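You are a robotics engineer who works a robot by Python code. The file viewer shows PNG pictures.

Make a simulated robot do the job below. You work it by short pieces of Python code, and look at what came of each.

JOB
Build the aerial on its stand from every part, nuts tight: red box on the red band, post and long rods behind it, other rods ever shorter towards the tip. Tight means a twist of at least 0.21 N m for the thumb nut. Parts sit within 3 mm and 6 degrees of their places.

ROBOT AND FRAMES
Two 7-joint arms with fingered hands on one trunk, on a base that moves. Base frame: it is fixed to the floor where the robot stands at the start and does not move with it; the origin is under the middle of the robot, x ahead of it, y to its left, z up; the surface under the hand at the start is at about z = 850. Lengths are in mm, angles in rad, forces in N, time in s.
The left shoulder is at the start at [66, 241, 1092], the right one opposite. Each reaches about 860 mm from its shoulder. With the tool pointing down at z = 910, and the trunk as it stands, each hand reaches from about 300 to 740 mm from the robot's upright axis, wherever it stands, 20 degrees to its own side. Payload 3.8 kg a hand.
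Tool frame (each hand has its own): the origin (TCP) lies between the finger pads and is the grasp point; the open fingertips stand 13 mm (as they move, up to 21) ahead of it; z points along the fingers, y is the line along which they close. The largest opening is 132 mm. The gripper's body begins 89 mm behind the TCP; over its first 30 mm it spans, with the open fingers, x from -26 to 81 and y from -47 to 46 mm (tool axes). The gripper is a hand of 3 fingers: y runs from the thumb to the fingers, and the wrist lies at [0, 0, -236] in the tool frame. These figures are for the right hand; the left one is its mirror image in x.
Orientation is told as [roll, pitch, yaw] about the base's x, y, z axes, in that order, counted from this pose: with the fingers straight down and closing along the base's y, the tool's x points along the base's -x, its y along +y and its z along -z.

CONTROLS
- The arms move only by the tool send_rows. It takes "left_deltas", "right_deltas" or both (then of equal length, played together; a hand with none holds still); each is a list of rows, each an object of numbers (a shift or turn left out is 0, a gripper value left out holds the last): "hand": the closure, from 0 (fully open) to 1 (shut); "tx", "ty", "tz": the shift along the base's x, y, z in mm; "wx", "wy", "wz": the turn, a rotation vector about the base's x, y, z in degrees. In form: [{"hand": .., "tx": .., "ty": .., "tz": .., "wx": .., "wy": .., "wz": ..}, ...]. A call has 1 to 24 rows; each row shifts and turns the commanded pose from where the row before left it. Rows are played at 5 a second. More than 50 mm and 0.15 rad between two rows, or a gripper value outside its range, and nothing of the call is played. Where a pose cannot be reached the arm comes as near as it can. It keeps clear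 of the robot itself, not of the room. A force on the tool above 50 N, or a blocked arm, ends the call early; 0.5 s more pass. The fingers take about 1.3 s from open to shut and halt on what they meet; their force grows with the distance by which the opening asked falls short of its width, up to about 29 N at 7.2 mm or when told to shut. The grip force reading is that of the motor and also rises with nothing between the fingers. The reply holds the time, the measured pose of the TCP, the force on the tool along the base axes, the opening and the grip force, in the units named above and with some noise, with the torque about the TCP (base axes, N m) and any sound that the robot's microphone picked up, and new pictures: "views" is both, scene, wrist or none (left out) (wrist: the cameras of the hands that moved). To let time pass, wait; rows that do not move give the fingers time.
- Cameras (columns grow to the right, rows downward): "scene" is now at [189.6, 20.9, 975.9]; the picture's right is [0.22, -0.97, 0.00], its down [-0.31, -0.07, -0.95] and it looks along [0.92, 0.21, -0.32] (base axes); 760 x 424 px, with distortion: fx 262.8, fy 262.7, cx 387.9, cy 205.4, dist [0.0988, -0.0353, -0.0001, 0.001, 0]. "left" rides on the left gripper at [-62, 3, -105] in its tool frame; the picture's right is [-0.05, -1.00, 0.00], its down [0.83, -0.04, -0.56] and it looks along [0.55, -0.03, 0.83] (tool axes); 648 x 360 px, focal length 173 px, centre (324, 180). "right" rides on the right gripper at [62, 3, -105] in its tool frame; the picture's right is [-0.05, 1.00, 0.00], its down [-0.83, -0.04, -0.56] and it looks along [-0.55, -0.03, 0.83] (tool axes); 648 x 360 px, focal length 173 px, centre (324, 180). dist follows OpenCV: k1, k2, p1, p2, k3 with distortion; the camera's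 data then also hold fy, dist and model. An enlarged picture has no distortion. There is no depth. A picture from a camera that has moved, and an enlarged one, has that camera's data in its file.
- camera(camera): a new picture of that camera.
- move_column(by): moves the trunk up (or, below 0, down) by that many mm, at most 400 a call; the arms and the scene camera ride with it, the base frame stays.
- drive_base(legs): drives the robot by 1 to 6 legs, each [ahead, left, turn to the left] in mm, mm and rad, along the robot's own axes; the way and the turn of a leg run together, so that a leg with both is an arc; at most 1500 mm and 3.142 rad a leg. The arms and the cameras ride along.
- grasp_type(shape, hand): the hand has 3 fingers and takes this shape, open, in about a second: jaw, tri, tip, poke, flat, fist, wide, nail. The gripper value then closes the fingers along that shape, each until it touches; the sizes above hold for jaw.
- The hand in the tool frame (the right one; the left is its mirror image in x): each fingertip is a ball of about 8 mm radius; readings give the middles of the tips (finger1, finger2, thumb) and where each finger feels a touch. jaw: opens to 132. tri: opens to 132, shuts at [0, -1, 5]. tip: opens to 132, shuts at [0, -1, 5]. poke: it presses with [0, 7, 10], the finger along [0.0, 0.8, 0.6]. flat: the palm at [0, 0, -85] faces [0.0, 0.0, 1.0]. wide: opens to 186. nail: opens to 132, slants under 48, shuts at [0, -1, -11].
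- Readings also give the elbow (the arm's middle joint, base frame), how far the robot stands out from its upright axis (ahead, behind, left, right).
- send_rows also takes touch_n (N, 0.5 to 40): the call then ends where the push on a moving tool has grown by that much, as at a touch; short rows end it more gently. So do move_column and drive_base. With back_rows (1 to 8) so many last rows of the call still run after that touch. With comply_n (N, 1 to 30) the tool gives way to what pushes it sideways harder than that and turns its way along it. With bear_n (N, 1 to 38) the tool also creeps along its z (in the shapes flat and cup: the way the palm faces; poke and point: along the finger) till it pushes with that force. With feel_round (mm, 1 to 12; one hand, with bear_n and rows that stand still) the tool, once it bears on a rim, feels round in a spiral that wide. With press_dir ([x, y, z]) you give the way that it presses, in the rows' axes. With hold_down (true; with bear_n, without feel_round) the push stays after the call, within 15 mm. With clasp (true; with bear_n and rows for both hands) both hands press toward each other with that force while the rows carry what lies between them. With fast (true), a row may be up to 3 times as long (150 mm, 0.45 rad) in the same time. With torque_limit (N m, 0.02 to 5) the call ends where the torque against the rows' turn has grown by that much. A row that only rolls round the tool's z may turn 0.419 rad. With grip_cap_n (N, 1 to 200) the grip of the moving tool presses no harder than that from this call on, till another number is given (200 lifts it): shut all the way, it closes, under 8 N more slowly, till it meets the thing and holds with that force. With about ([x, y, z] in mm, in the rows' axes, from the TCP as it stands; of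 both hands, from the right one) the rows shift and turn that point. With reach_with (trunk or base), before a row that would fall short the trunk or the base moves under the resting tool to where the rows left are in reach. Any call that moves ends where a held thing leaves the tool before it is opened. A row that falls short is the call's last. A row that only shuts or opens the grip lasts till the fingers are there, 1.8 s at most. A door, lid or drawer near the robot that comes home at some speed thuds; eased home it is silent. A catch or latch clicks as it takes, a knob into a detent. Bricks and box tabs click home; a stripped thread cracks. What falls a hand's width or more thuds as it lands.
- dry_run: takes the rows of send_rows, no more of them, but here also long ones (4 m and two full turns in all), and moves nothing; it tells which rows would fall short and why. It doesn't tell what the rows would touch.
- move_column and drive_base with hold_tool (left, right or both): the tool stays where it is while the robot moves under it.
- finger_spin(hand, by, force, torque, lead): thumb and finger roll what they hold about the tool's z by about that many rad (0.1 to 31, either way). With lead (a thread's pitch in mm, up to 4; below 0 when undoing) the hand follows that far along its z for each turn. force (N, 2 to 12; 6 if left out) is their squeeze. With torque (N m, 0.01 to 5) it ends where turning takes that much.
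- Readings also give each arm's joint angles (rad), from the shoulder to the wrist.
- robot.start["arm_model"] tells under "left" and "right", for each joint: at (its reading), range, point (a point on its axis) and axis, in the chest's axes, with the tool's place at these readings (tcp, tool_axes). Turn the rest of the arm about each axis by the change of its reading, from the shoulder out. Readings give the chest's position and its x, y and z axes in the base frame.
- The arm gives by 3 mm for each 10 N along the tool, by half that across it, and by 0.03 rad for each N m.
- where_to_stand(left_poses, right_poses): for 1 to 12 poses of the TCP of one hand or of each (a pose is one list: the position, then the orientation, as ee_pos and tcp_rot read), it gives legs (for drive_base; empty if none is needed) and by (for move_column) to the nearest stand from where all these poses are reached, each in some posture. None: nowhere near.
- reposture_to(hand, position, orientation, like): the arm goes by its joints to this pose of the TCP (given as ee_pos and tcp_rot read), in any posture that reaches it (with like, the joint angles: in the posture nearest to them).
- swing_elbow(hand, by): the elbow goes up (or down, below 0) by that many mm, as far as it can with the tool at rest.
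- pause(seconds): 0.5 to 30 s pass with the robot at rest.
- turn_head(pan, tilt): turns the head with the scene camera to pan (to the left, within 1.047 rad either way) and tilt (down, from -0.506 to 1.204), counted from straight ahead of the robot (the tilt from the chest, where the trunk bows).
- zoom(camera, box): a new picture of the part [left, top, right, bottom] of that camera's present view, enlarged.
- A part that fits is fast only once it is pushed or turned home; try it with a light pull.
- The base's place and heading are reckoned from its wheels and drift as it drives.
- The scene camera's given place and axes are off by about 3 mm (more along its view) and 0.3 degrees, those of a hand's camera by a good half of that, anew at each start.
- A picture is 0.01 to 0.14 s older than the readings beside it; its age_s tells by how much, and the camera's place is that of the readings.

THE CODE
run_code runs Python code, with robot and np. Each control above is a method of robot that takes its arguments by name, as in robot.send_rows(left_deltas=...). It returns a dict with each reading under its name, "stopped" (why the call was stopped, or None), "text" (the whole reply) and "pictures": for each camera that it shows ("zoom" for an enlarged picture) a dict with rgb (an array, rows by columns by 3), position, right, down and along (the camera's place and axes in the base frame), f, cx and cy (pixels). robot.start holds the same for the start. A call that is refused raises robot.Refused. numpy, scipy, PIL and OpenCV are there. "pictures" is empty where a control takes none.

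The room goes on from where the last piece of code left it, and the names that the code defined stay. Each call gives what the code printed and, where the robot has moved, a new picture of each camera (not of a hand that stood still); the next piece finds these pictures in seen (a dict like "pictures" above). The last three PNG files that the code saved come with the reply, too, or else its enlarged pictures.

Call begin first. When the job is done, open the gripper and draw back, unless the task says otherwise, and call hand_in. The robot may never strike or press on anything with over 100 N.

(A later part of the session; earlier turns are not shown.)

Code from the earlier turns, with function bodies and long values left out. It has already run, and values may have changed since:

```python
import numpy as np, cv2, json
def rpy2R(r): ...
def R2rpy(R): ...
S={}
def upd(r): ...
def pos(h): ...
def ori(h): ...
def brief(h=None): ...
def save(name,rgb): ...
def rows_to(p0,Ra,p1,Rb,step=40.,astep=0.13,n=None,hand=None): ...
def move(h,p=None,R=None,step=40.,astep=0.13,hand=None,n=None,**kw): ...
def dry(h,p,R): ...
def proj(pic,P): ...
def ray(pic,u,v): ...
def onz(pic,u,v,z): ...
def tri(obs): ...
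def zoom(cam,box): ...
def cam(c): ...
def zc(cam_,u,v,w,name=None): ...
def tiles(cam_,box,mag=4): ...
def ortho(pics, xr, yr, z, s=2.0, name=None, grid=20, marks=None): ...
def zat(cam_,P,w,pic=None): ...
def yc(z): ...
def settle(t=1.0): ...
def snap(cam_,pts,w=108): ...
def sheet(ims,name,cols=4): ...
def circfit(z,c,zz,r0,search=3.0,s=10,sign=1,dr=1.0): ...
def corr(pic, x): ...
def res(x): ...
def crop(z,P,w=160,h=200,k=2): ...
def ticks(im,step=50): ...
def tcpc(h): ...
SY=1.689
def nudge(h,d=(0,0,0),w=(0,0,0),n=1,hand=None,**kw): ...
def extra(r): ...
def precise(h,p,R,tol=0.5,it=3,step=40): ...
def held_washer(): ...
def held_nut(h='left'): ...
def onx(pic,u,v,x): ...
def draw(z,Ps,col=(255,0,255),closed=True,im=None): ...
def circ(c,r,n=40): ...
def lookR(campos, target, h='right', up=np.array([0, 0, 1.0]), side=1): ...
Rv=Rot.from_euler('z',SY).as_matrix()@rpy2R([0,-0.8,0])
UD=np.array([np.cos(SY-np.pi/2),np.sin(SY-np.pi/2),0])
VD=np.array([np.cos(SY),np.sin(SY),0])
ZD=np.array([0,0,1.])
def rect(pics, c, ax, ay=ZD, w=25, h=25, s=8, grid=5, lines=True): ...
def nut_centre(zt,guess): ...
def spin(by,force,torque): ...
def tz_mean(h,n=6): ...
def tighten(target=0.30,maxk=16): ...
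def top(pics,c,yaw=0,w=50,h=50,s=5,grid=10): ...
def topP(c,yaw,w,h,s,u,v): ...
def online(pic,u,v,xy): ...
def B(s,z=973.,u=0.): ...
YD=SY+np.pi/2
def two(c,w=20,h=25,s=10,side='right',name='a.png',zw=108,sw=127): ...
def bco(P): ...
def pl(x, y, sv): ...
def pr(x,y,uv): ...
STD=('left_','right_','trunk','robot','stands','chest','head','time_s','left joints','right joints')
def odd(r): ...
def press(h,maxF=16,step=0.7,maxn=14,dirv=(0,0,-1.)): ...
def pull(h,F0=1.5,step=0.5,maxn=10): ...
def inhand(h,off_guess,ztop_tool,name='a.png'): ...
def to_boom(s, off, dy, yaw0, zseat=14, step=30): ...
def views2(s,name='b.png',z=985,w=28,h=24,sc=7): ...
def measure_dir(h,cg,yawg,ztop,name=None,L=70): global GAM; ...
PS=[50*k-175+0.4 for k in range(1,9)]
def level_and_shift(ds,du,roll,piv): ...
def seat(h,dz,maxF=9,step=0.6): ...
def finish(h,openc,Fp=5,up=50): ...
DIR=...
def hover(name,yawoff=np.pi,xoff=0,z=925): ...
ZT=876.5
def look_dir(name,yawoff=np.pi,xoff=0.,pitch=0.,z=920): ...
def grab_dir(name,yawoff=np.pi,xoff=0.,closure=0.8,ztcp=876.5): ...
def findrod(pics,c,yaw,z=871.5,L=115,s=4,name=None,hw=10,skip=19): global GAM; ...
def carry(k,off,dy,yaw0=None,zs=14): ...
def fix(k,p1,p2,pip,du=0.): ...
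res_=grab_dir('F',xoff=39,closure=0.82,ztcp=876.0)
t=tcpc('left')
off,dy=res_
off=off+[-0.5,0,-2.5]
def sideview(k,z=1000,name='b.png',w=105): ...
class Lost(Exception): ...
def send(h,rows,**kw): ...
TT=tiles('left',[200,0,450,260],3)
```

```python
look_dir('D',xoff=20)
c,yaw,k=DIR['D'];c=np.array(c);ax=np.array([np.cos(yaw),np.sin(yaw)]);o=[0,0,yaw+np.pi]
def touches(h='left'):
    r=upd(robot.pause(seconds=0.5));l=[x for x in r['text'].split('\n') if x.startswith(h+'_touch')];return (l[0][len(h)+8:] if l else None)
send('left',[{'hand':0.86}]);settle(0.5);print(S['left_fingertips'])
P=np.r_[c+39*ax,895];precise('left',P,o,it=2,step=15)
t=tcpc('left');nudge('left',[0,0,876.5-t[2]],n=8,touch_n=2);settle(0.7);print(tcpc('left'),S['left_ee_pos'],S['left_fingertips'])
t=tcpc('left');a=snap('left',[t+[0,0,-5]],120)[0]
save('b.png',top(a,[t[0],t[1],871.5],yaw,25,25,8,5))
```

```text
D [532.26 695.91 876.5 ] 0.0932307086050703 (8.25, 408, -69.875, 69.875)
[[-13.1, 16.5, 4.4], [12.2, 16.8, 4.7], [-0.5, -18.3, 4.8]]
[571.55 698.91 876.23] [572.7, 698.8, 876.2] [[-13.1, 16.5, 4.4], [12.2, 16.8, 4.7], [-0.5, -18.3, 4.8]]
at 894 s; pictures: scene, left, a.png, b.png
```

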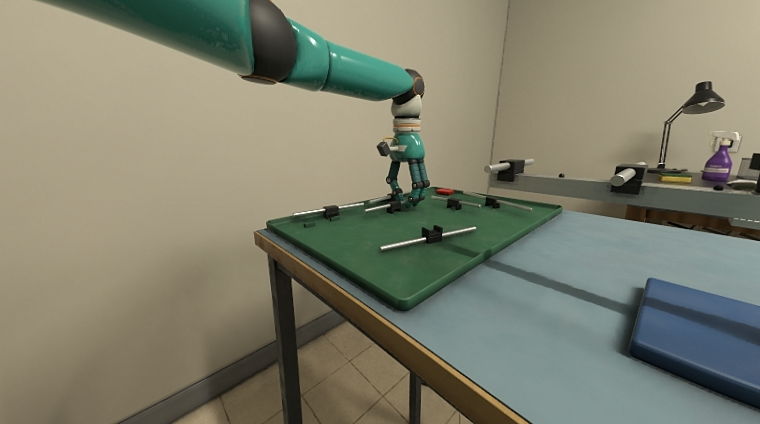

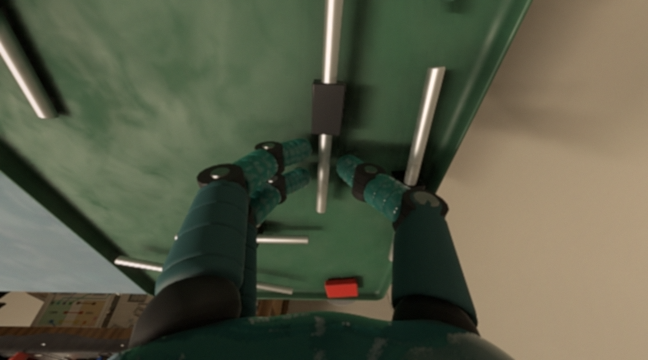

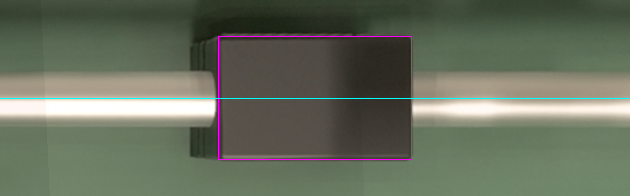

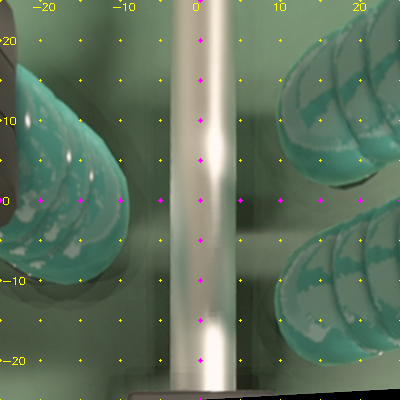

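```python
r=send('left',[{'hand':1.0}],grip_cap_n=6);print(touches(),S['left_finger_gap'],S['left_finger_force'],S['left_mean force'])
print(touches(),S['left_fingertips'])
nudge('left',[0,0,5],n=3)
def clipstate():
    t=tcpc('left');off,dy=inhand('left',[-39,0],-0.3,'b.png');return off
for i in range(5):
    print(S['time_s'],touches(),S['left_finger_gap'],S['left_finger_force']);clipstate()
    r=settle(6);odd(r)
save('c.png',zat('scene',tcpc('left')+[-39,0,-10],127)['rgb'])
```

```text
[[-11.4, 3.3, 5.0], [12.0, 4.1, 6.2], [-0.4, -4.2, 3.6]] 3.6 6.0 [-0.01, -0.23, 0.1]
[[-11.4, 4.6, 5.3], [13.0, 4.7, 4.3], [-0.4, -4.0, 4.4]] [[-12.2, 10.4, 5.0], [12.1, 11.2, 5.3], [-0.3, -11.6, 4.0]]
897.1 [[-11.5, 4.7, 4.9], [11.8, 4.0, 5.1], [-0.6, -3.9, 5.0]] 3.6 6.0
in hand [-39.36   0.26  -0.3 ] dyaw -0.0019 width (8.0, 211, -47.125, 69.875)
903.6 [[-11.6, 3.8, 5.0], [12.7, 3.9, 4.8], [1.2, -3.9, 4.8]] 2.8 6.2
in hand [-39.49   0.2   -0.3 ] dyaw -0.0029 width (8.0, 213, -47.125, 69.875)
910.1 [[-10.4, 3.7, 5.2], [12.7, 4.4, 4.4], [0.2, -4.2, 5.0]] 2.8 5.5
in hand [-39.49   0.19  -0.3 ] dyaw -0.0027 width (8.0, 208, -47.125, 69.875)
916.6 [[-11.1, 4.2, 5.1], [12.2, 4.0, 4.9], [-0.5, -4.3, 5.7]] 2.8 5.9
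in hand [-39.49   0.19  -0.3 ] dyaw -0.0029 width (8.0, 209, -47.125, 69.875)
923.1 [[-12.2, 5.4, 5.9], [11.2, 4.5, 5.1], [-0.2, -4.5, 5.1]] 2.6 6.3
in hand [-39.86   1.19  -0.3 ] dyaw 0.0172 width (7.75, 210, -46.875, 69.875)
at 930 s; pictures: scene, left, b.png, c.png
```

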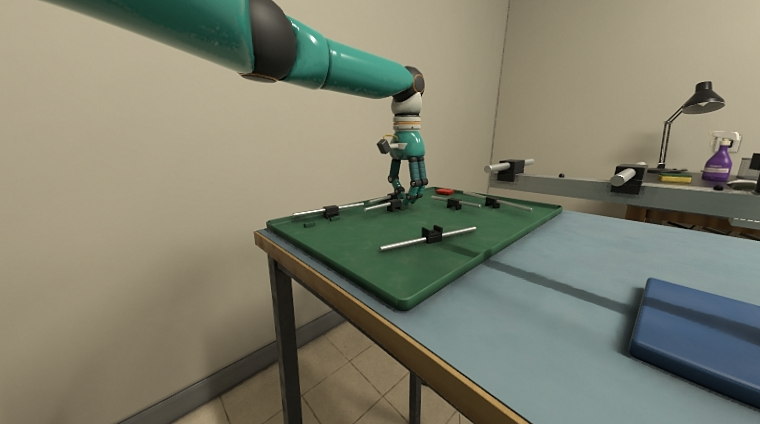

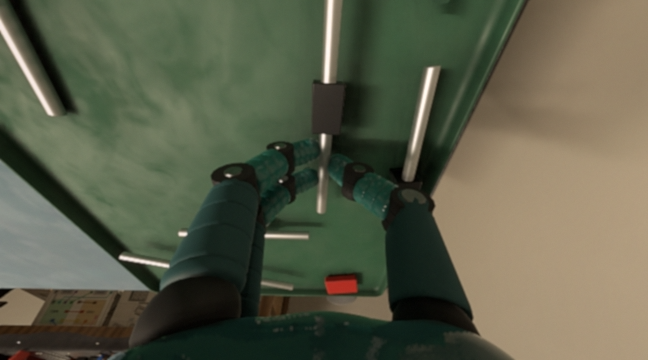

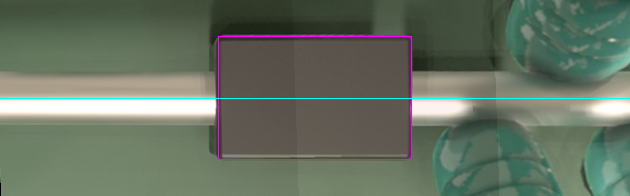

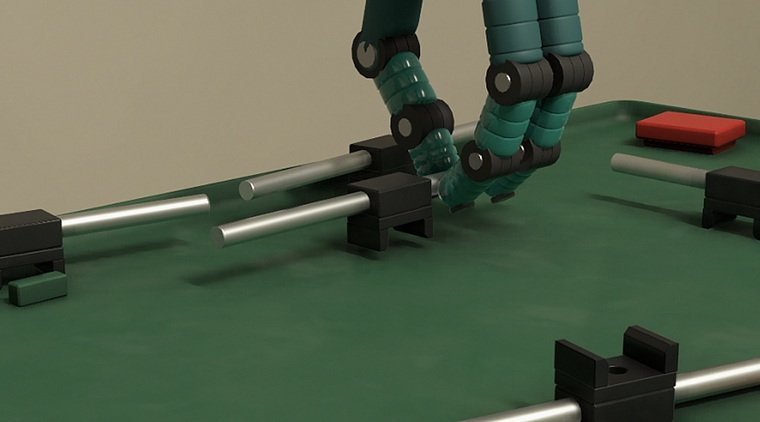

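```python
def carry(k,off,dy,yaw0=None,zs=14,zt=1040,step=18):
    yaw0=YD if yaw0 is None else yaw0
    tg,R=to_boom(PS[k],off,dy,yaw0,zs)
    d=B(PS[k])-cam('scene')['position'];pan=np.arctan2(d[1],d[0])-S['robot x, y, heading'][2]
    upd(robot.turn_head(pan=float(pan),tilt=0.1))
    move('left',[*pos('left')[:2],zt],step=step);print(touches())
    move('left',[tg[0],tg[1],zt],R,step=step,astep=0.08);print(touches())
    o2,dy2=inhand('left',off[:2],off[2],'a.png')
    if np.linalg.norm(o2-off)<3 and abs(dy2-dy)<0.06: off,dy=o2,dy2
    else: print('in-hand measure changed a lot');return
    tg,R=to_boom(PS[k],off,dy,yaw0,zs)
    precise('left',tg+[0,0,18],R,it=1,step=10)
    precise('left',tg,R,it=2,step=6);brief('left');print(touches())
    views2(PS[k],z=985,name='c.png')
off=clipstate();off,dy=inhand('left',[-39,0],-0.3,'b.png')
carry(3,off,dy,zs=16)
sideview(3)
```

```text
in hand [-39.61   0.35  -0.3 ] dyaw -0.0007 width (8.0, 216, -47.125, 69.875)
in hand [-39.61   0.35  -0.3 ] dyaw -0.0007 width (8.0, 211, -47.125, 69.875)
[[-10.9, 4.4, 5.0], [12.3, 3.4, 4.3], [0.1, -3.7, 4.9]]
[[-11.0, 4.2, 5.0], [12.4, 4.4, 5.2], [-0.1, -4.6, 5.1]]
in hand [-39.6    0.73  -0.3 ] dyaw -0.0144 width (7.75, 11, -40.125, 44.125)
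left pos [544.4, 220.6, 1002.5] rot [-0.006, 0.008, -3.004] F [0.0, 0.0, 0.6] T [-0.03, -0.03, 0.0] gap 2.7 gf 5.5 stopped None
[[-10.9, 4.0, 4.7], [12.3, 4.3, 5.3], [-0.1, -3.8, 4.4]]
at 948 s; pictures: scene, left, a.png, c.png, b.png
```

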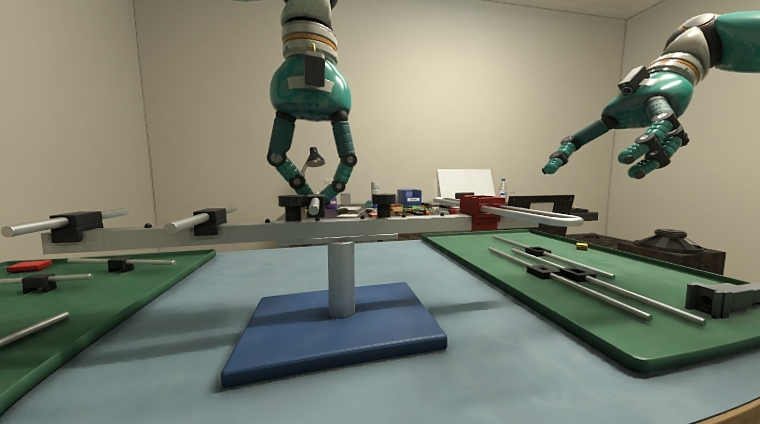

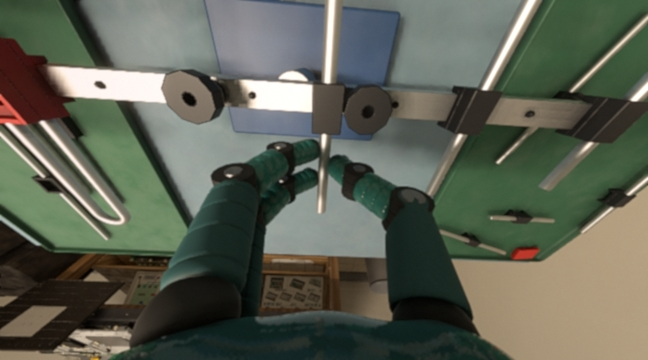

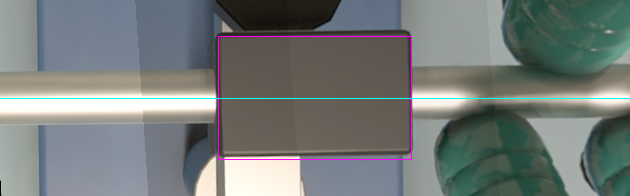

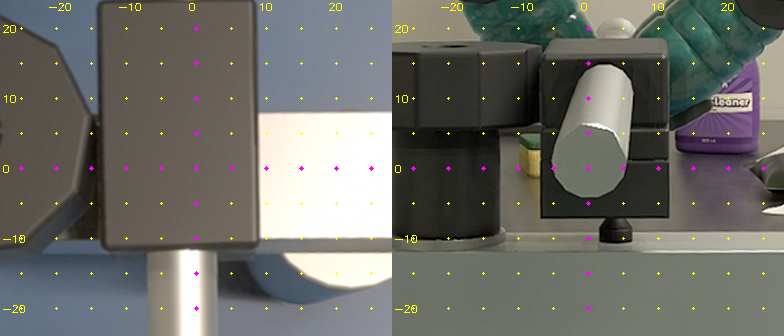

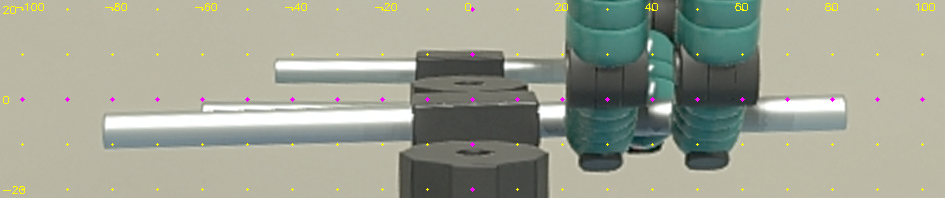

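```python
piv=B(PS[3],982)
nudge('left',[0,0,0],0.024*VD+np.array([0,0,-0.015]),about=(piv-tcpc('left')).tolist(),n=2)
fix(3,(541,217),(669,217),(616,235),0.8)
views2(PS[3],z=985,name='c.png')
```

```text
ds 1.1 roll 0.0 w 17.5 z 6.9 pip [-0.   21.4   2.43]
at 950 s; pictures: scene, c.png
```

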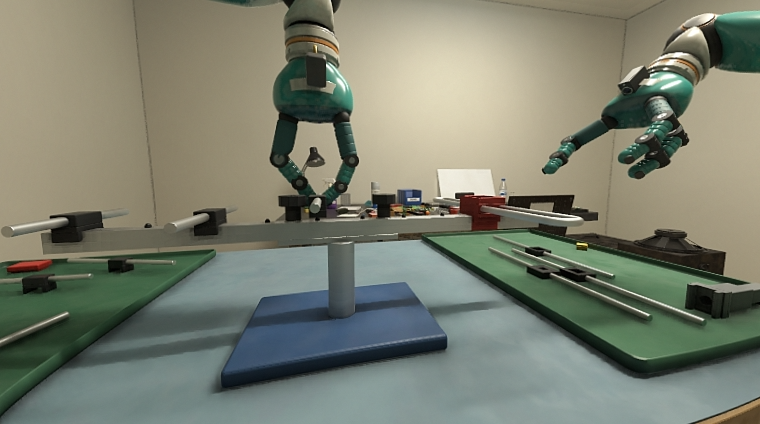

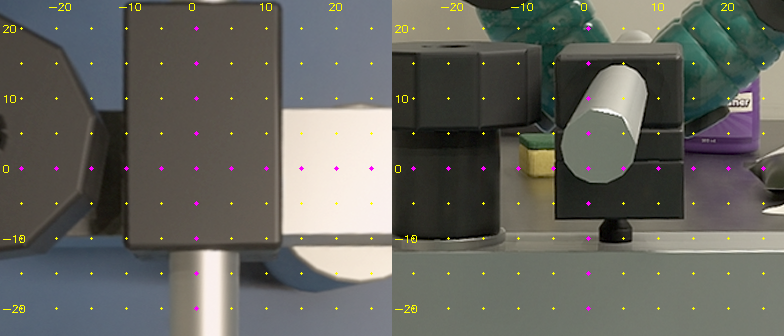

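```python
nudge('left',0.6*VD-0.3*UD)
r=nudge('left',[0,0,-15],n=18,touch_n=1.5);odd(r);print(touches(),tcpc('left'),S['left_mean force'])
views2(PS[3],z=980,h=20,name='c.png')
```

```text
[[-10.9, 4.0, 5.0], [11.9, 4.0, 5.4], [0.3, -4.3, 5.1]] [545.62 217.39 987.53] [-0.02, -0.29, 0.36]
at 955 s; pictures: scene, left, c.png
```

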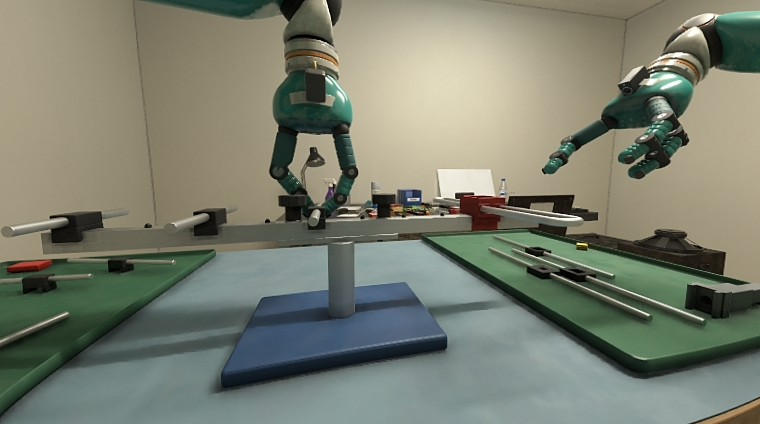

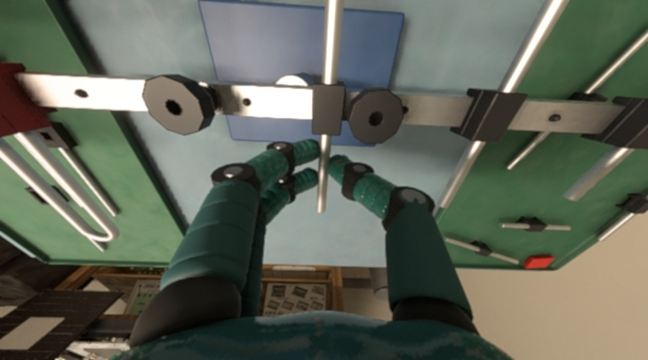

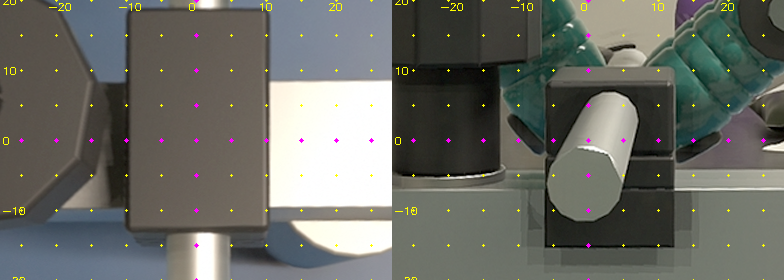

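```python
r=send('left',[{'hand':0.82}]);odd(r);settle(0.5)
nudge('left',[0,0,60],n=6)
move('left',B(PS[3],1050),[0,0,SY+np.pi],step=20)
r=upd(robot.grasp_type(shape='poke',hand='left'));settle(1);print(S['left_fingertips'],S['left_finger_gap'])
p=cam('right');save('a.png',zat('right',B(PS[3],1060),160,p)['rgb'][::-1,::-1])
views2(PS[3],z=980,h=20,name='c.png')
```

```text
[[-12.5, 16.9, -20.1], [11.4, 16.3, -19.8], [-0.8, 27.1, -15.6]] 0.0
at 964 s; pictures: scene, left, a.png, c.png
```

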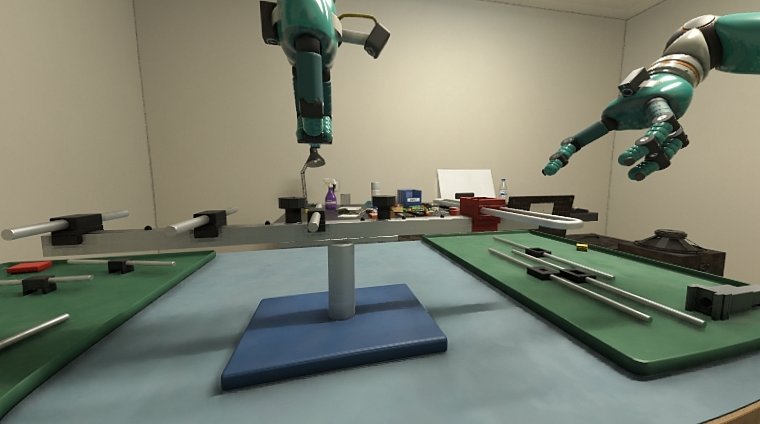

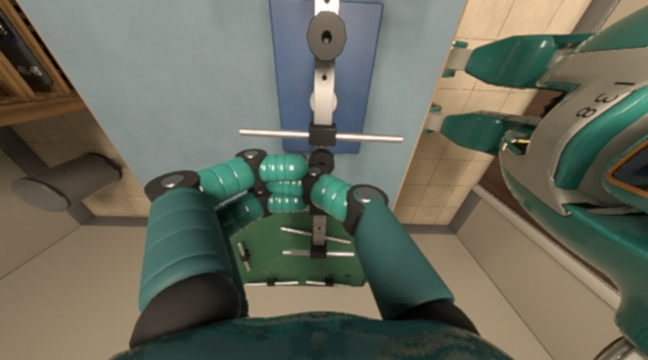

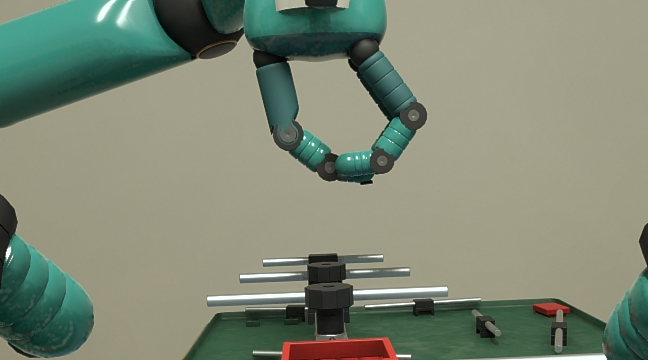

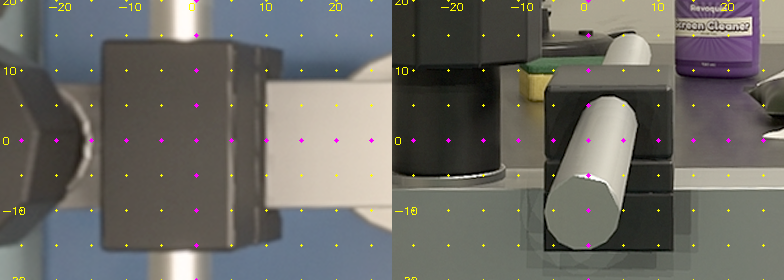

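```python
r=send('left',[{'hand':0.0},{},{},{},{}],grip_cap_n=200);settle(1);print(S['left_fingertips'],S['left_finger_gap'],S['left_finger_force'],touches())
p=cam('right');save('a.png',zat('right',B(PS[3],1060),160,p)['rgb'][::-1,::-1])
```

```text
[[-12.5, 16.9, -20.1], [11.4, 16.3, -19.8], [-0.8, 27.1, -15.6]] 0.0 0.0 None
at 967 s; pictures: scene, a.png
```

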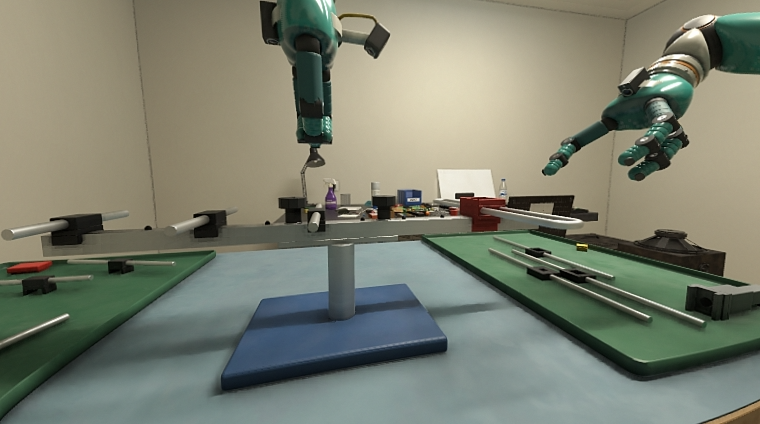

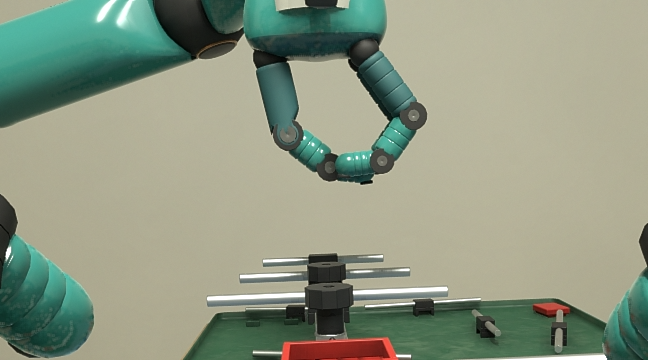

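```python
r=upd(robot.grasp_type(shape='jaw',hand='left'));settle(1);print(S['left_fingertips'],S['left_finger_gap'],S['left_finger_force'],touches())
p=cam('right');save('a.png',zat('right',B(PS[3],1060),200,p)['rgb'][::-1,::-1])
```

```text
[[-12.2, 73.7, 4.9], [12.5, 74.0, 5.1], [0.1, -74.8, 3.6]] 130.9 0.0 None
at 969 s; pictures: scene, left, a.png
```

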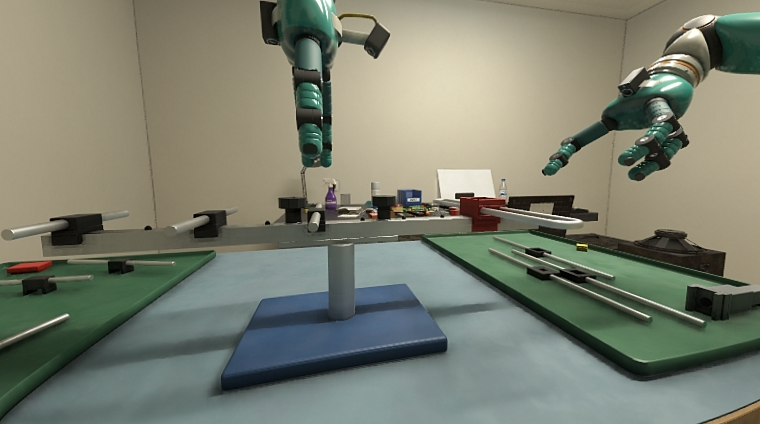

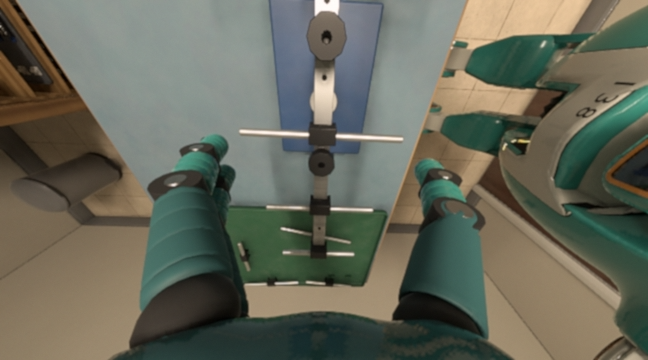

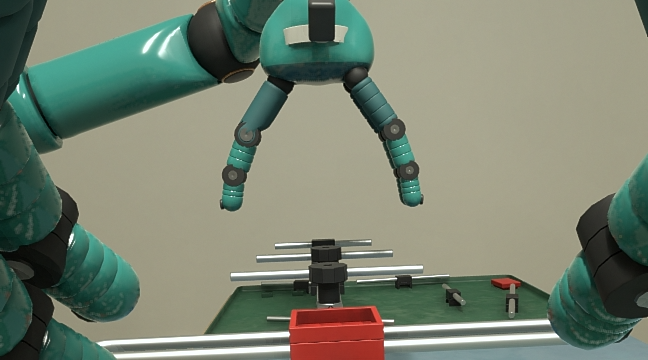

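```python
THUMB=np.array([0,-75,4.])
def thumb_over(s,ztop,yaw,ds=0.,h='left',zclear=6):
    R=rpy2R([0,0,yaw]);tg=B(s+ds,ztop+8.5+zclear)-R@THUMB
    move(h,[tg[0],tg[1],max(pos(h)[2],tg[2]+25)],R,step=25)
    precise(h,tg+[0,0,16],R,it=1,step=15);precise(h,tg,R,it=1,step=6)
thumb_over(PS[3],987.5,SY+np.pi,-2)
views2(PS[3],z=992,h=20,name='c.png')
```

```text
at 976 s; pictures: scene, left, c.png
```

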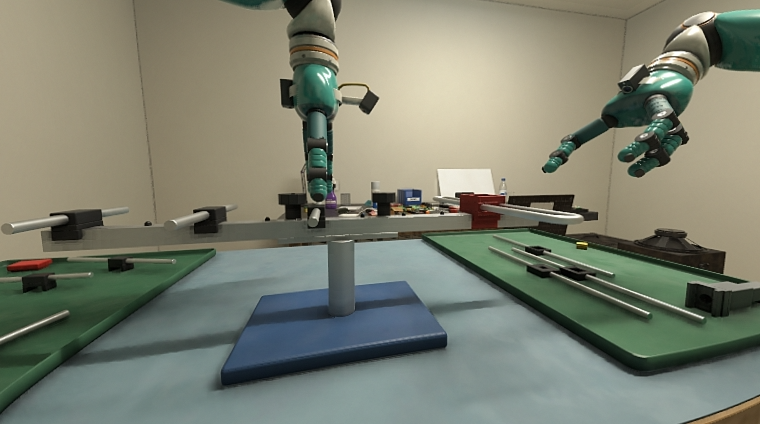

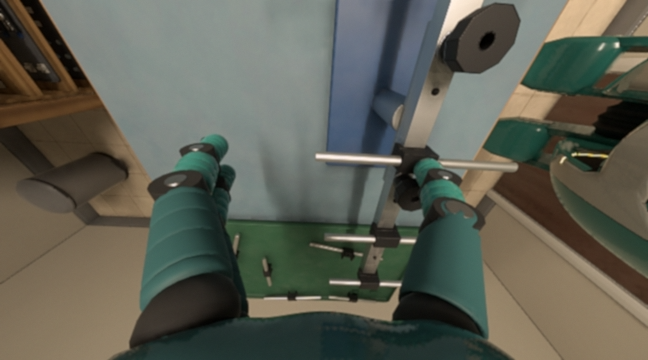

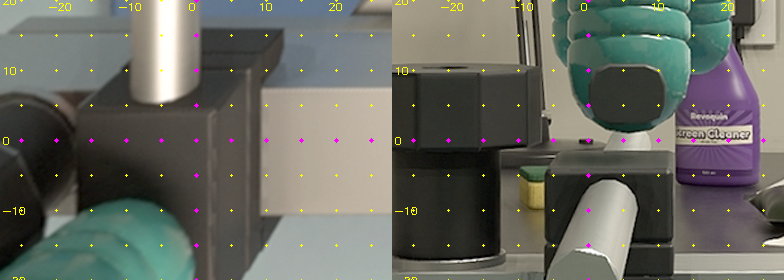

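```python
def thumb_press(h='left',maxF=11):
    heard=[]
    r=nudge(h,[0,0,-9],n=10,touch_n=2);heard+=odd(r);r=settle(0.5);heard+=odd(r);print(tcpc(h),S[h+'_mean force'],touches(h))
    for k in range(16):
        r=nudge(h,[0,0,-0.7]);heard+=odd(r);r=settle(0.5);heard+=odd(r);F=np.array(S[h+'_mean force']);print(k,round(tcpc(h)[2],1),F)
        sn=any('snap' in x or 'click' in x for x in heard)
        if F[2]>maxF or (sn and F[2]>4): break
    print('snap' if sn else 'NO SNAP',touches(h));return sn
def odd(r):
    ls=[l for l in r['text'].split('\n') if not l.startswith(STD+('stopped in',))]
    if ls: print('   >>',ls)
    return ls
thumb_press()
nudge('left',[0,0,50],n=6);settle(0.5)
sideview(3,z=985)
views2(PS[3],z=980,h=20,name='c.png')
```

```text
STOPPED: stopped in row 9 (left hand): the force on the tool changed by as much as was asked; the commanded pose now li
   >> ['heard: snap']
[ 582.02  220.54 1001.89] [0.89, -0.07, 2.23] [-, -, [-0.2, -75.9, 11.5]]
0 1001.9 [ 0.19 -0.18  2.63]
1 1000.8 [ 0.57 -0.1   3.74]
2 1000.6 [ 0.51 -0.18  3.9 ]
3 1000.4 [0.33 0.02 4.55]
snap [-, -, [-0.1, -74.9, 10.7]]
at 985 s; pictures: scene, left, b.png, c.png
```

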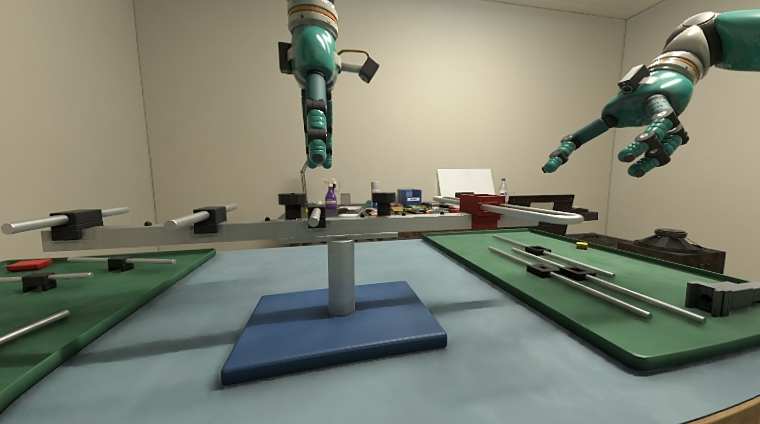

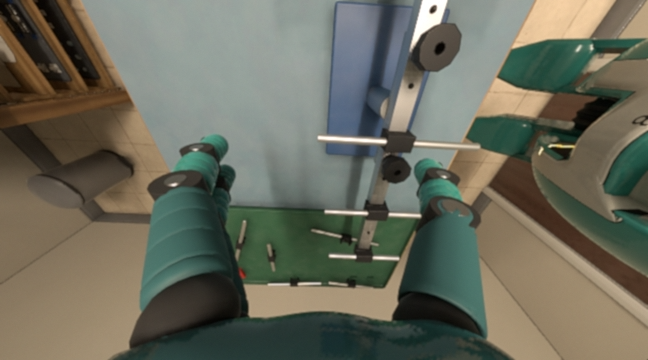

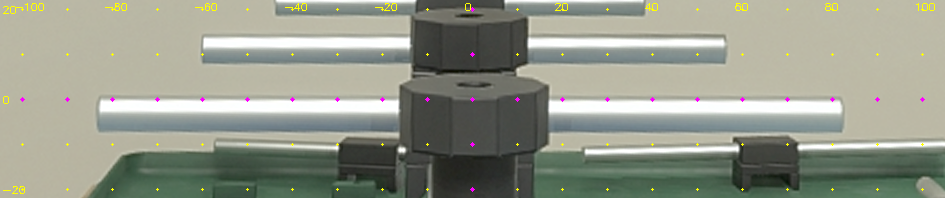

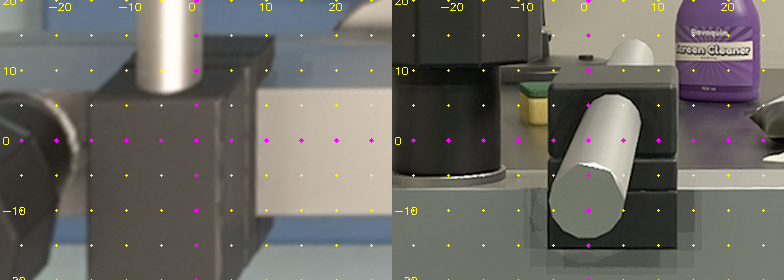

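```python
def rod_grab(name,xoff=39.,yawoff=np.pi,cap=6):
    c,yaw,k=DIR[name];c=np.array(c);ax=np.array([np.cos(yaw),np.sin(yaw)]);o=[0,0,yaw+yawoff]
    send('left',[{'hand':0.86}],grip_cap_n=200)
    P=np.r_[c+xoff*ax,895];precise('left',P,o,it=2,step=15)
    t=tcpc('left');r=nudge('left',[0,0,876.5-t[2]],n=8,touch_n=2);settle(0.7)
    if r['stopped']: raise Lost('touch')
    for i in range(3):
        t=tcpc('left');R=ori('left');tx=R[:,0];ty=np.arctan2(tx[1],tx[0])
        cc,yw,wd=measure_dir('left',c,ty,ZT,'a.png');off=R.T@(cc-t);dy=(yw-ty+np.pi)%(2*np.pi)-np.pi
        ey=off[1]+off[0]*dy  # the rod's line at the TCP
        ez=876.3-(0.7*t[2]+0.3*pos('left')[2])
        print('off',off,'dy',round(dy,3),'ey',round(ey,2),'ez',round(ez,2),wd)
        if abs(ey-0.2)<0.7 and abs(ez)<0.6 and abs(dy)<0.02: break
        nudge('left',R[:,1]*(ey-0.2)*0.7+[0,0,ez*0.7],[0,0,dy]);settle(0.7)
    r=send('left',[{'hand':1.0}],grip_cap_n=cap);print(touches(),S['left_finger_gap'],S['left_finger_force'])
    nudge('left',[0,0,5],n=3);print(touches());settle(2);print(touches())
    return inhand('left',off[:2],off[2],'b.png')
look_dir('G',xoff=20)
off,dy=rod_grab('G')
```

```text
G [403.02 743.44 876.5 ] -0.05366279297232469 (8.5, 394, -69.875, 69.875)
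off [-38.86  -1.23   0.34] dy -0.006 ey -1.01 ez -0.64 (8.25, 272, -48.875, 69.875)
off [-38.06  -0.56   1.21] dy 0.005 ey -0.75 ez -1.47 (8.5, 272, -47.375, 69.875)
off [-38.77   0.26  -1.57] dy -0.004 ey 0.41 ez 1.05 (8.25, 243, -48.125, 69.875)
[[-10.4, 4.1, 4.6], [12.3, 4.1, 5.4], [-0.5, -4.1, 3.7]] 4.0 6.1
[[-11.1, 4.0, 5.4], [12.4, 3.5, 5.5], [-0.2, -4.2, 3.5]]
[[-11.0, 3.8, 5.0], [11.6, 3.8, 5.1], [0.0, -4.4, 4.2]]
in hand [-38.89   0.28  -1.57] dyaw -0.0004 width (8.25, 189, -46.875, 69.875)
at 1011 s; pictures: scene, left, a.png, b.png
```

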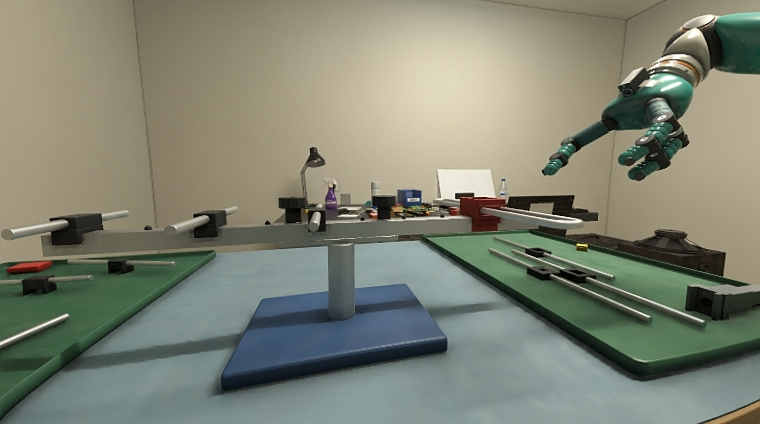

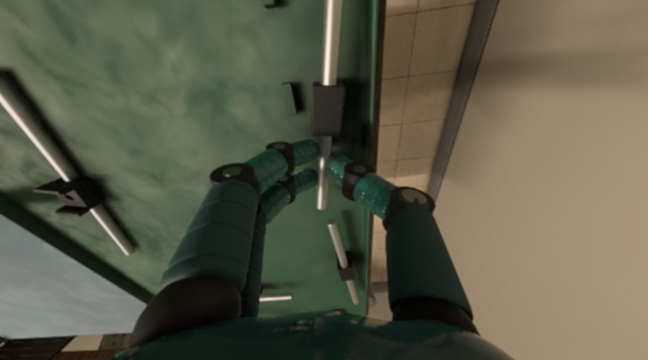

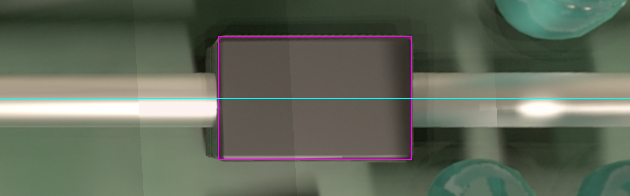

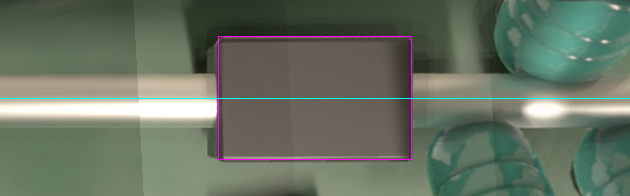

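```python
def carry(k,off,dy,yaw0=None,zs=14,zt=1040,step=18,via=None):
    yaw0=YD if yaw0 is None else yaw0
    tg,R=to_boom(PS[k],off,dy,yaw0,zs)
    d=B(PS[k])-cam('scene')['position'];pan=np.arctan2(d[1],d[0])-S['robot x, y, heading'][2]
    upd(robot.turn_head(pan=float(pan),tilt=0.1))
    move('left',[*pos('left')[:2],zt],step=step);print(touches())
    move('left',[tg[0],tg[1],zt],R,step=step,astep=0.08);print(touches())
    precise('left',tg+[0,0,18],R,it=1,step=10)
    precise('left',tg,R,it=1,step=6);brief('left');print(touches())
    views2(PS[k],z=985,name='c.png')
off[2]=-0.4
carry(4,off,dy,zs=16)
sideview(4)
```

```text
[[-11.1, 4.5, 5.1], [12.4, 4.6, 3.9], [-0.4, -4.5, 4.3]]
[[-11.5, 4.2, 4.6], [11.7, 4.3, 4.3], [0.3, -3.8, 3.6]]
left pos [539.3, 267.8, 1002.9] rot [-0.002, -0.004, -3.024] F [0.6, 0.2, 0.7] T [0.03, 0.01, 0.01] gap 3.6 gf 6.0 stopped None
[[-11.2, 4.1, 5.3], [11.8, 3.5, 3.5], [0.1, -4.5, 4.3]]
at 1028 s; pictures: scene, left, c.png, b.png
```

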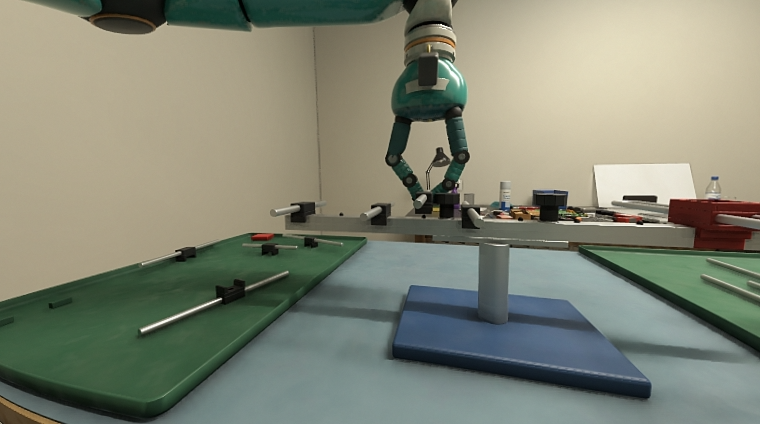

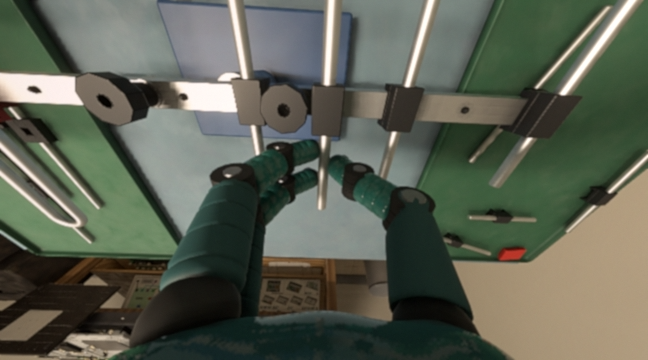

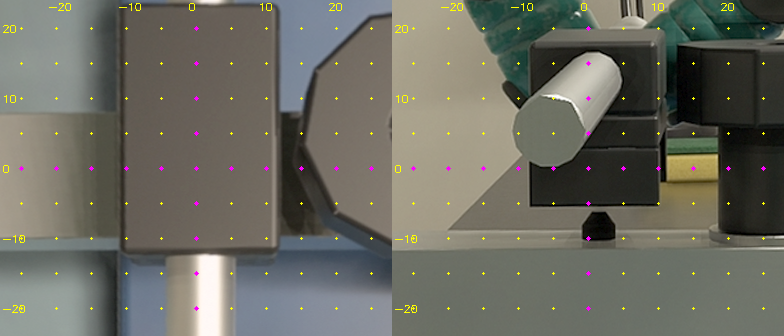

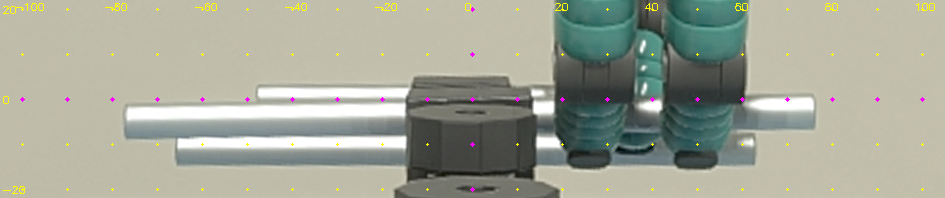

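```python
piv=B(PS[4],982)
nudge('left',[0,0,0],0.015*VD,about=(piv-tcpc('left')).tolist(),n=1)
def fix(k,p1,p2,pip,du=0.,gain=0.7):
    g1,g2=pr(*p1,-13.8+du),pr(*p2,-13.8+du);pp=pr(*pip,0)
    ds=(g1+g2)[1]/2-pp[1];roll=(g1[2]-g2[2])/(g1[1]-g2[1]);print('ds',round(ds,2),'roll',round(roll,3),'w',round(g1[1]-g2[1],1),'z',round((g1+g2)[2]/2,1),'pip',pp)
    if abs(ds)<1.5: ds*=gain
    level_and_shift(ds,du,roll,B(PS[k],973+(g1+g2)[2]/2))
fix(4,(530,205),(660,207),(598,232),0.2)
r=nudge('left',[0,0,-16.5],n=20,touch_n=1.2);odd(r);print(touches(),tcpc('left'),S['left_mean force'])
views2(PS[4],z=980,h=20,name='c.png')
```

```text
ds -0.58 roll 0.015 w 17.7 z 8.4 pip [ 0.   73.97  2.86]
[[-11.4, 5.3, 5.3], [12.1, 5.1, 4.5], [0.5, -2.5, 4.3]] [539.6  266.79 988.2 ] [-0.76, -0.04, 0.24]
at 1035 s; pictures: scene, left, c.png
```

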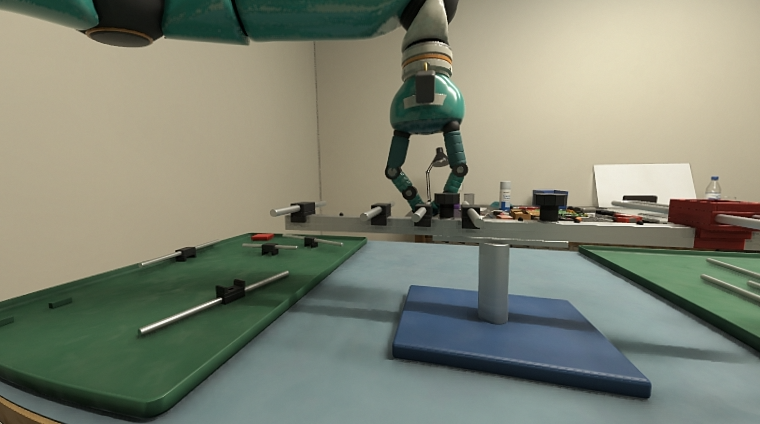

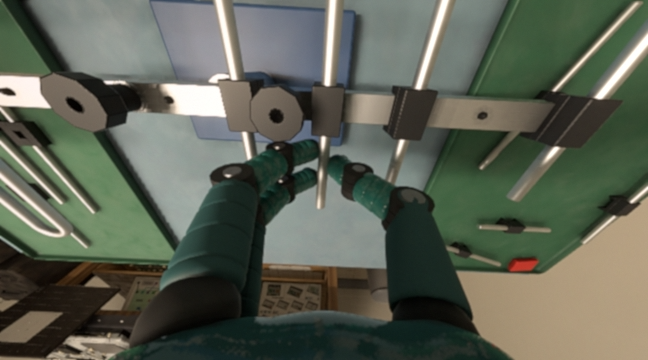

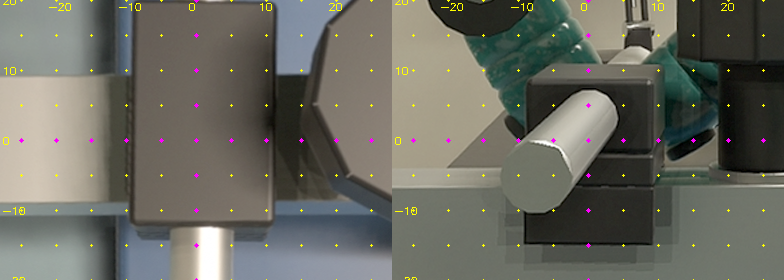

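```python
def release_and_press(k,ds):
    r=send('left',[{'hand':0.84}],grip_cap_n=200);odd(r);settle(0.5)
    nudge('left',[0,0,60],n=6)
    send('left',[{'hand':0.0}])
    thumb_over(PS[k],987.5,SY+np.pi,ds)
    ok=thumb_press()
    nudge('left',[0,0,55],n=5);settle(0.5)
    sideview(k,z=985);views2(PS[k],z=980,h=20,name='c.png');return ok
release_and_press(4,1.5)
```

```text
STOPPED: stopped in row 10 (left hand): the force on the tool changed by as much as was asked; the commanded pose now l
   >> ['heard: snap']
[ 573.99  273.99 1001.18] [-0.14, 0.02, 0.96] [-, -, [-0.7, -75.1, 11.3]]
0 1000.5 [ 0.06 -0.3   2.47]
1 1000.1 [ 0.2  -0.09  2.19]
2 998.4 [ 0.71 -0.26  3.5 ]
3 998.4 [ 1.11 -0.48  4.37]
snap [-, -, [0.3, -75.6, 11.2]]
at 1057 s; pictures: scene, left, b.png, c.png
```

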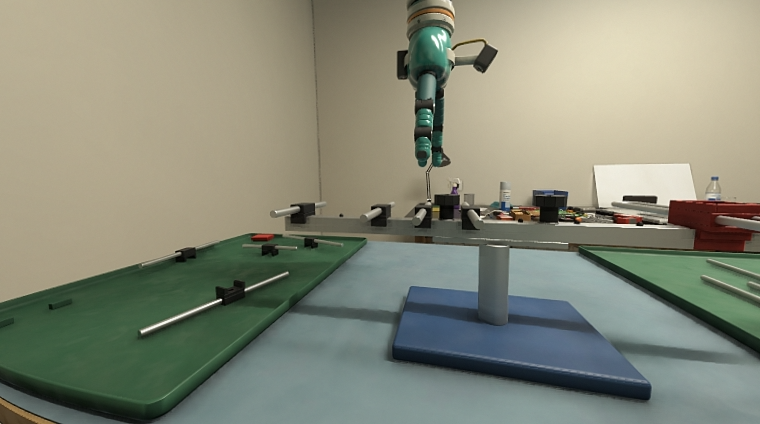

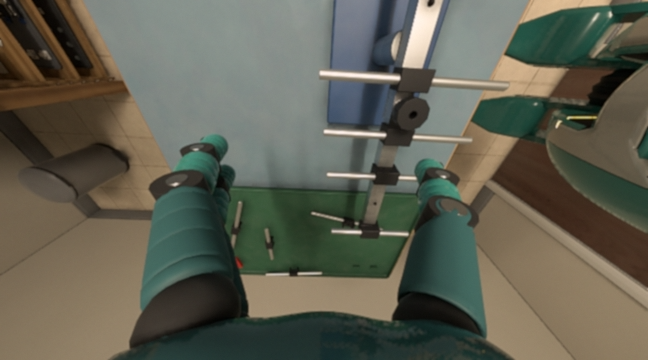

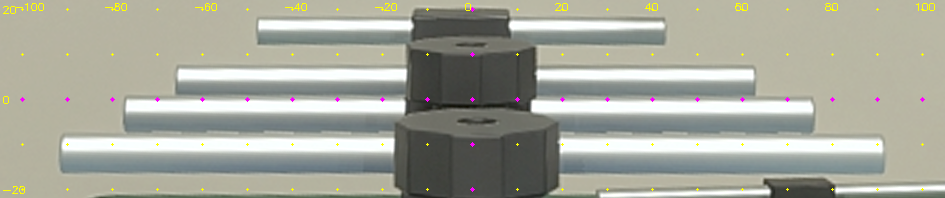

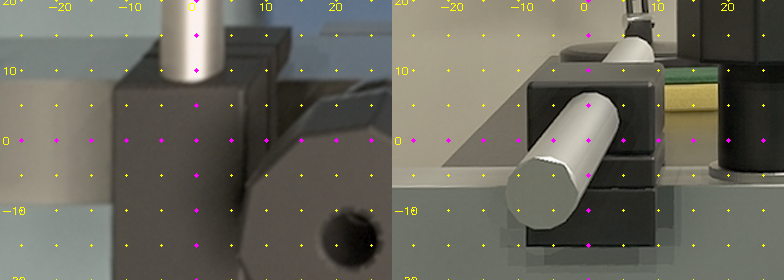

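```python
Fc=np.array([472,522.]);fy=-0.12
move('left',[500,400,1060],[0,0,4.0],step=30)
move('left',[*Fc,1050],[0,0,np.pi+fy],step=30)
send('left',[{'hand':0.75}])
precise('left',[Fc[0]+20,Fc[1]-2,915],[0,0,np.pi+fy],it=1,step=20)
TT=tiles('left',[290,0,360,230],5)
fr=findrod(TT,Fc,fy,859.3,L=90);print(fr['yaw'],fr['pf'],fr['width'])
fy=fr['yaw'];Fc=(fr['c']+fr['pf'][1]*fr['ay'])[:2]
save('a.png',top(TT,[*Fc,868.3],fy,20,28,8,5))
# reach for the hand-over
RP=np.array(S['robot x, y, heading']);RB=np.array([RP[0],RP[1],0])
HO=RB+450*UD+0*VD+[0,0,1100];print(HO)
RLh=np.stack([UD,-ZD,np.cross(UD,-ZD)],1);print('left z',RLh[:,2])
```

```text
-0.14590121609430057 [-0.03  2.11] (8.5, 505, -77.875, 89.875)
[ 469.96  215.77 1100.  ]
left z [-0.12  0.99  0.  ]
at 1067 s; pictures: scene, left, a.png
```

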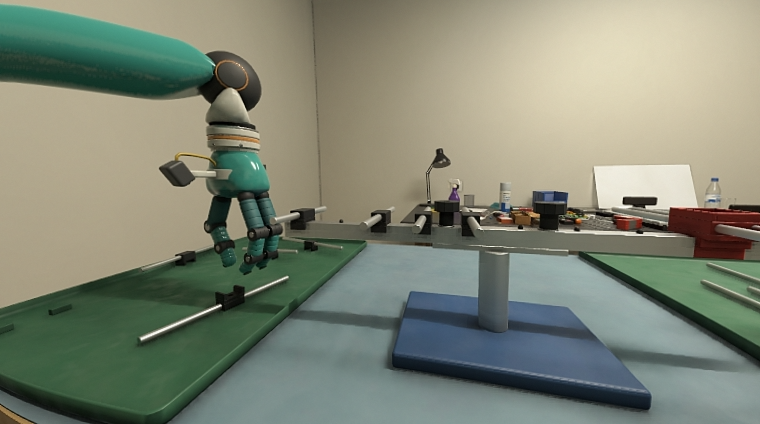

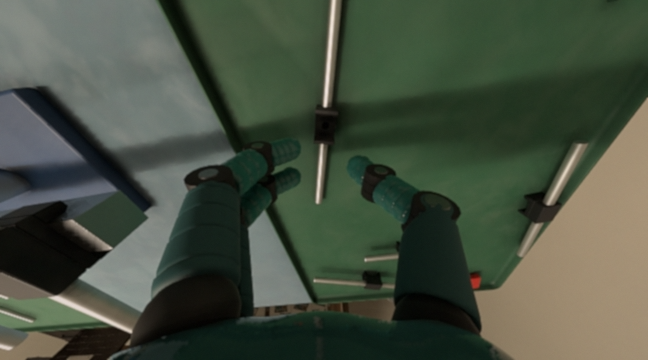

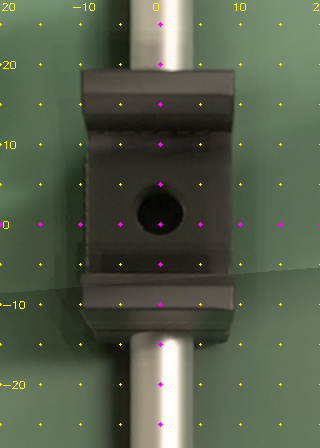

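```python
Fc=Fc+1.4*np.array([np.cos(fy),np.sin(fy)])
RLh=np.stack([UD,ZD,-VD],1);RRh=np.stack([-UD,ZD,VD],1);print(np.linalg.det(RLh),np.linalg.det(RRh))
HO=RB+440*UD-20*VD+[0,0,1100]
print(robot.where_to_stand(left_poses=[list(HO)+list(R2rpy(RLh))],right_poses=[list(HO+45*UD-15*VD)+list(R2rpy(RRh))])['text'])
print(dry('right',HO+45*UD-80*VD,RRh)[:300])
o=[0,0,np.pi+fy]
send('left',[{'hand':0.78}])
precise('left',[*Fc,890],o,it=2,step=15)
t=tcpc('left');r=nudge('left',[0,0,868-t[2]],n=14,touch_n=1.5);settle(0.7);print(tcpc('left'),S['left_ee_pos'],touches())
```

```text
1.0 1.0
legs: []
by: 0.0
every row is in reach
right fingertips at the last pose, as now bent (base frame): [[504.0, 125.0, 1153.0], [528.0, 128.0, 1153.0], [516.0, 125.0, 1044.0]]
[473.86 524.41 868.44] [473.8, 524.8, 869.8] None
at 1076 s; pictures: scene, left
```

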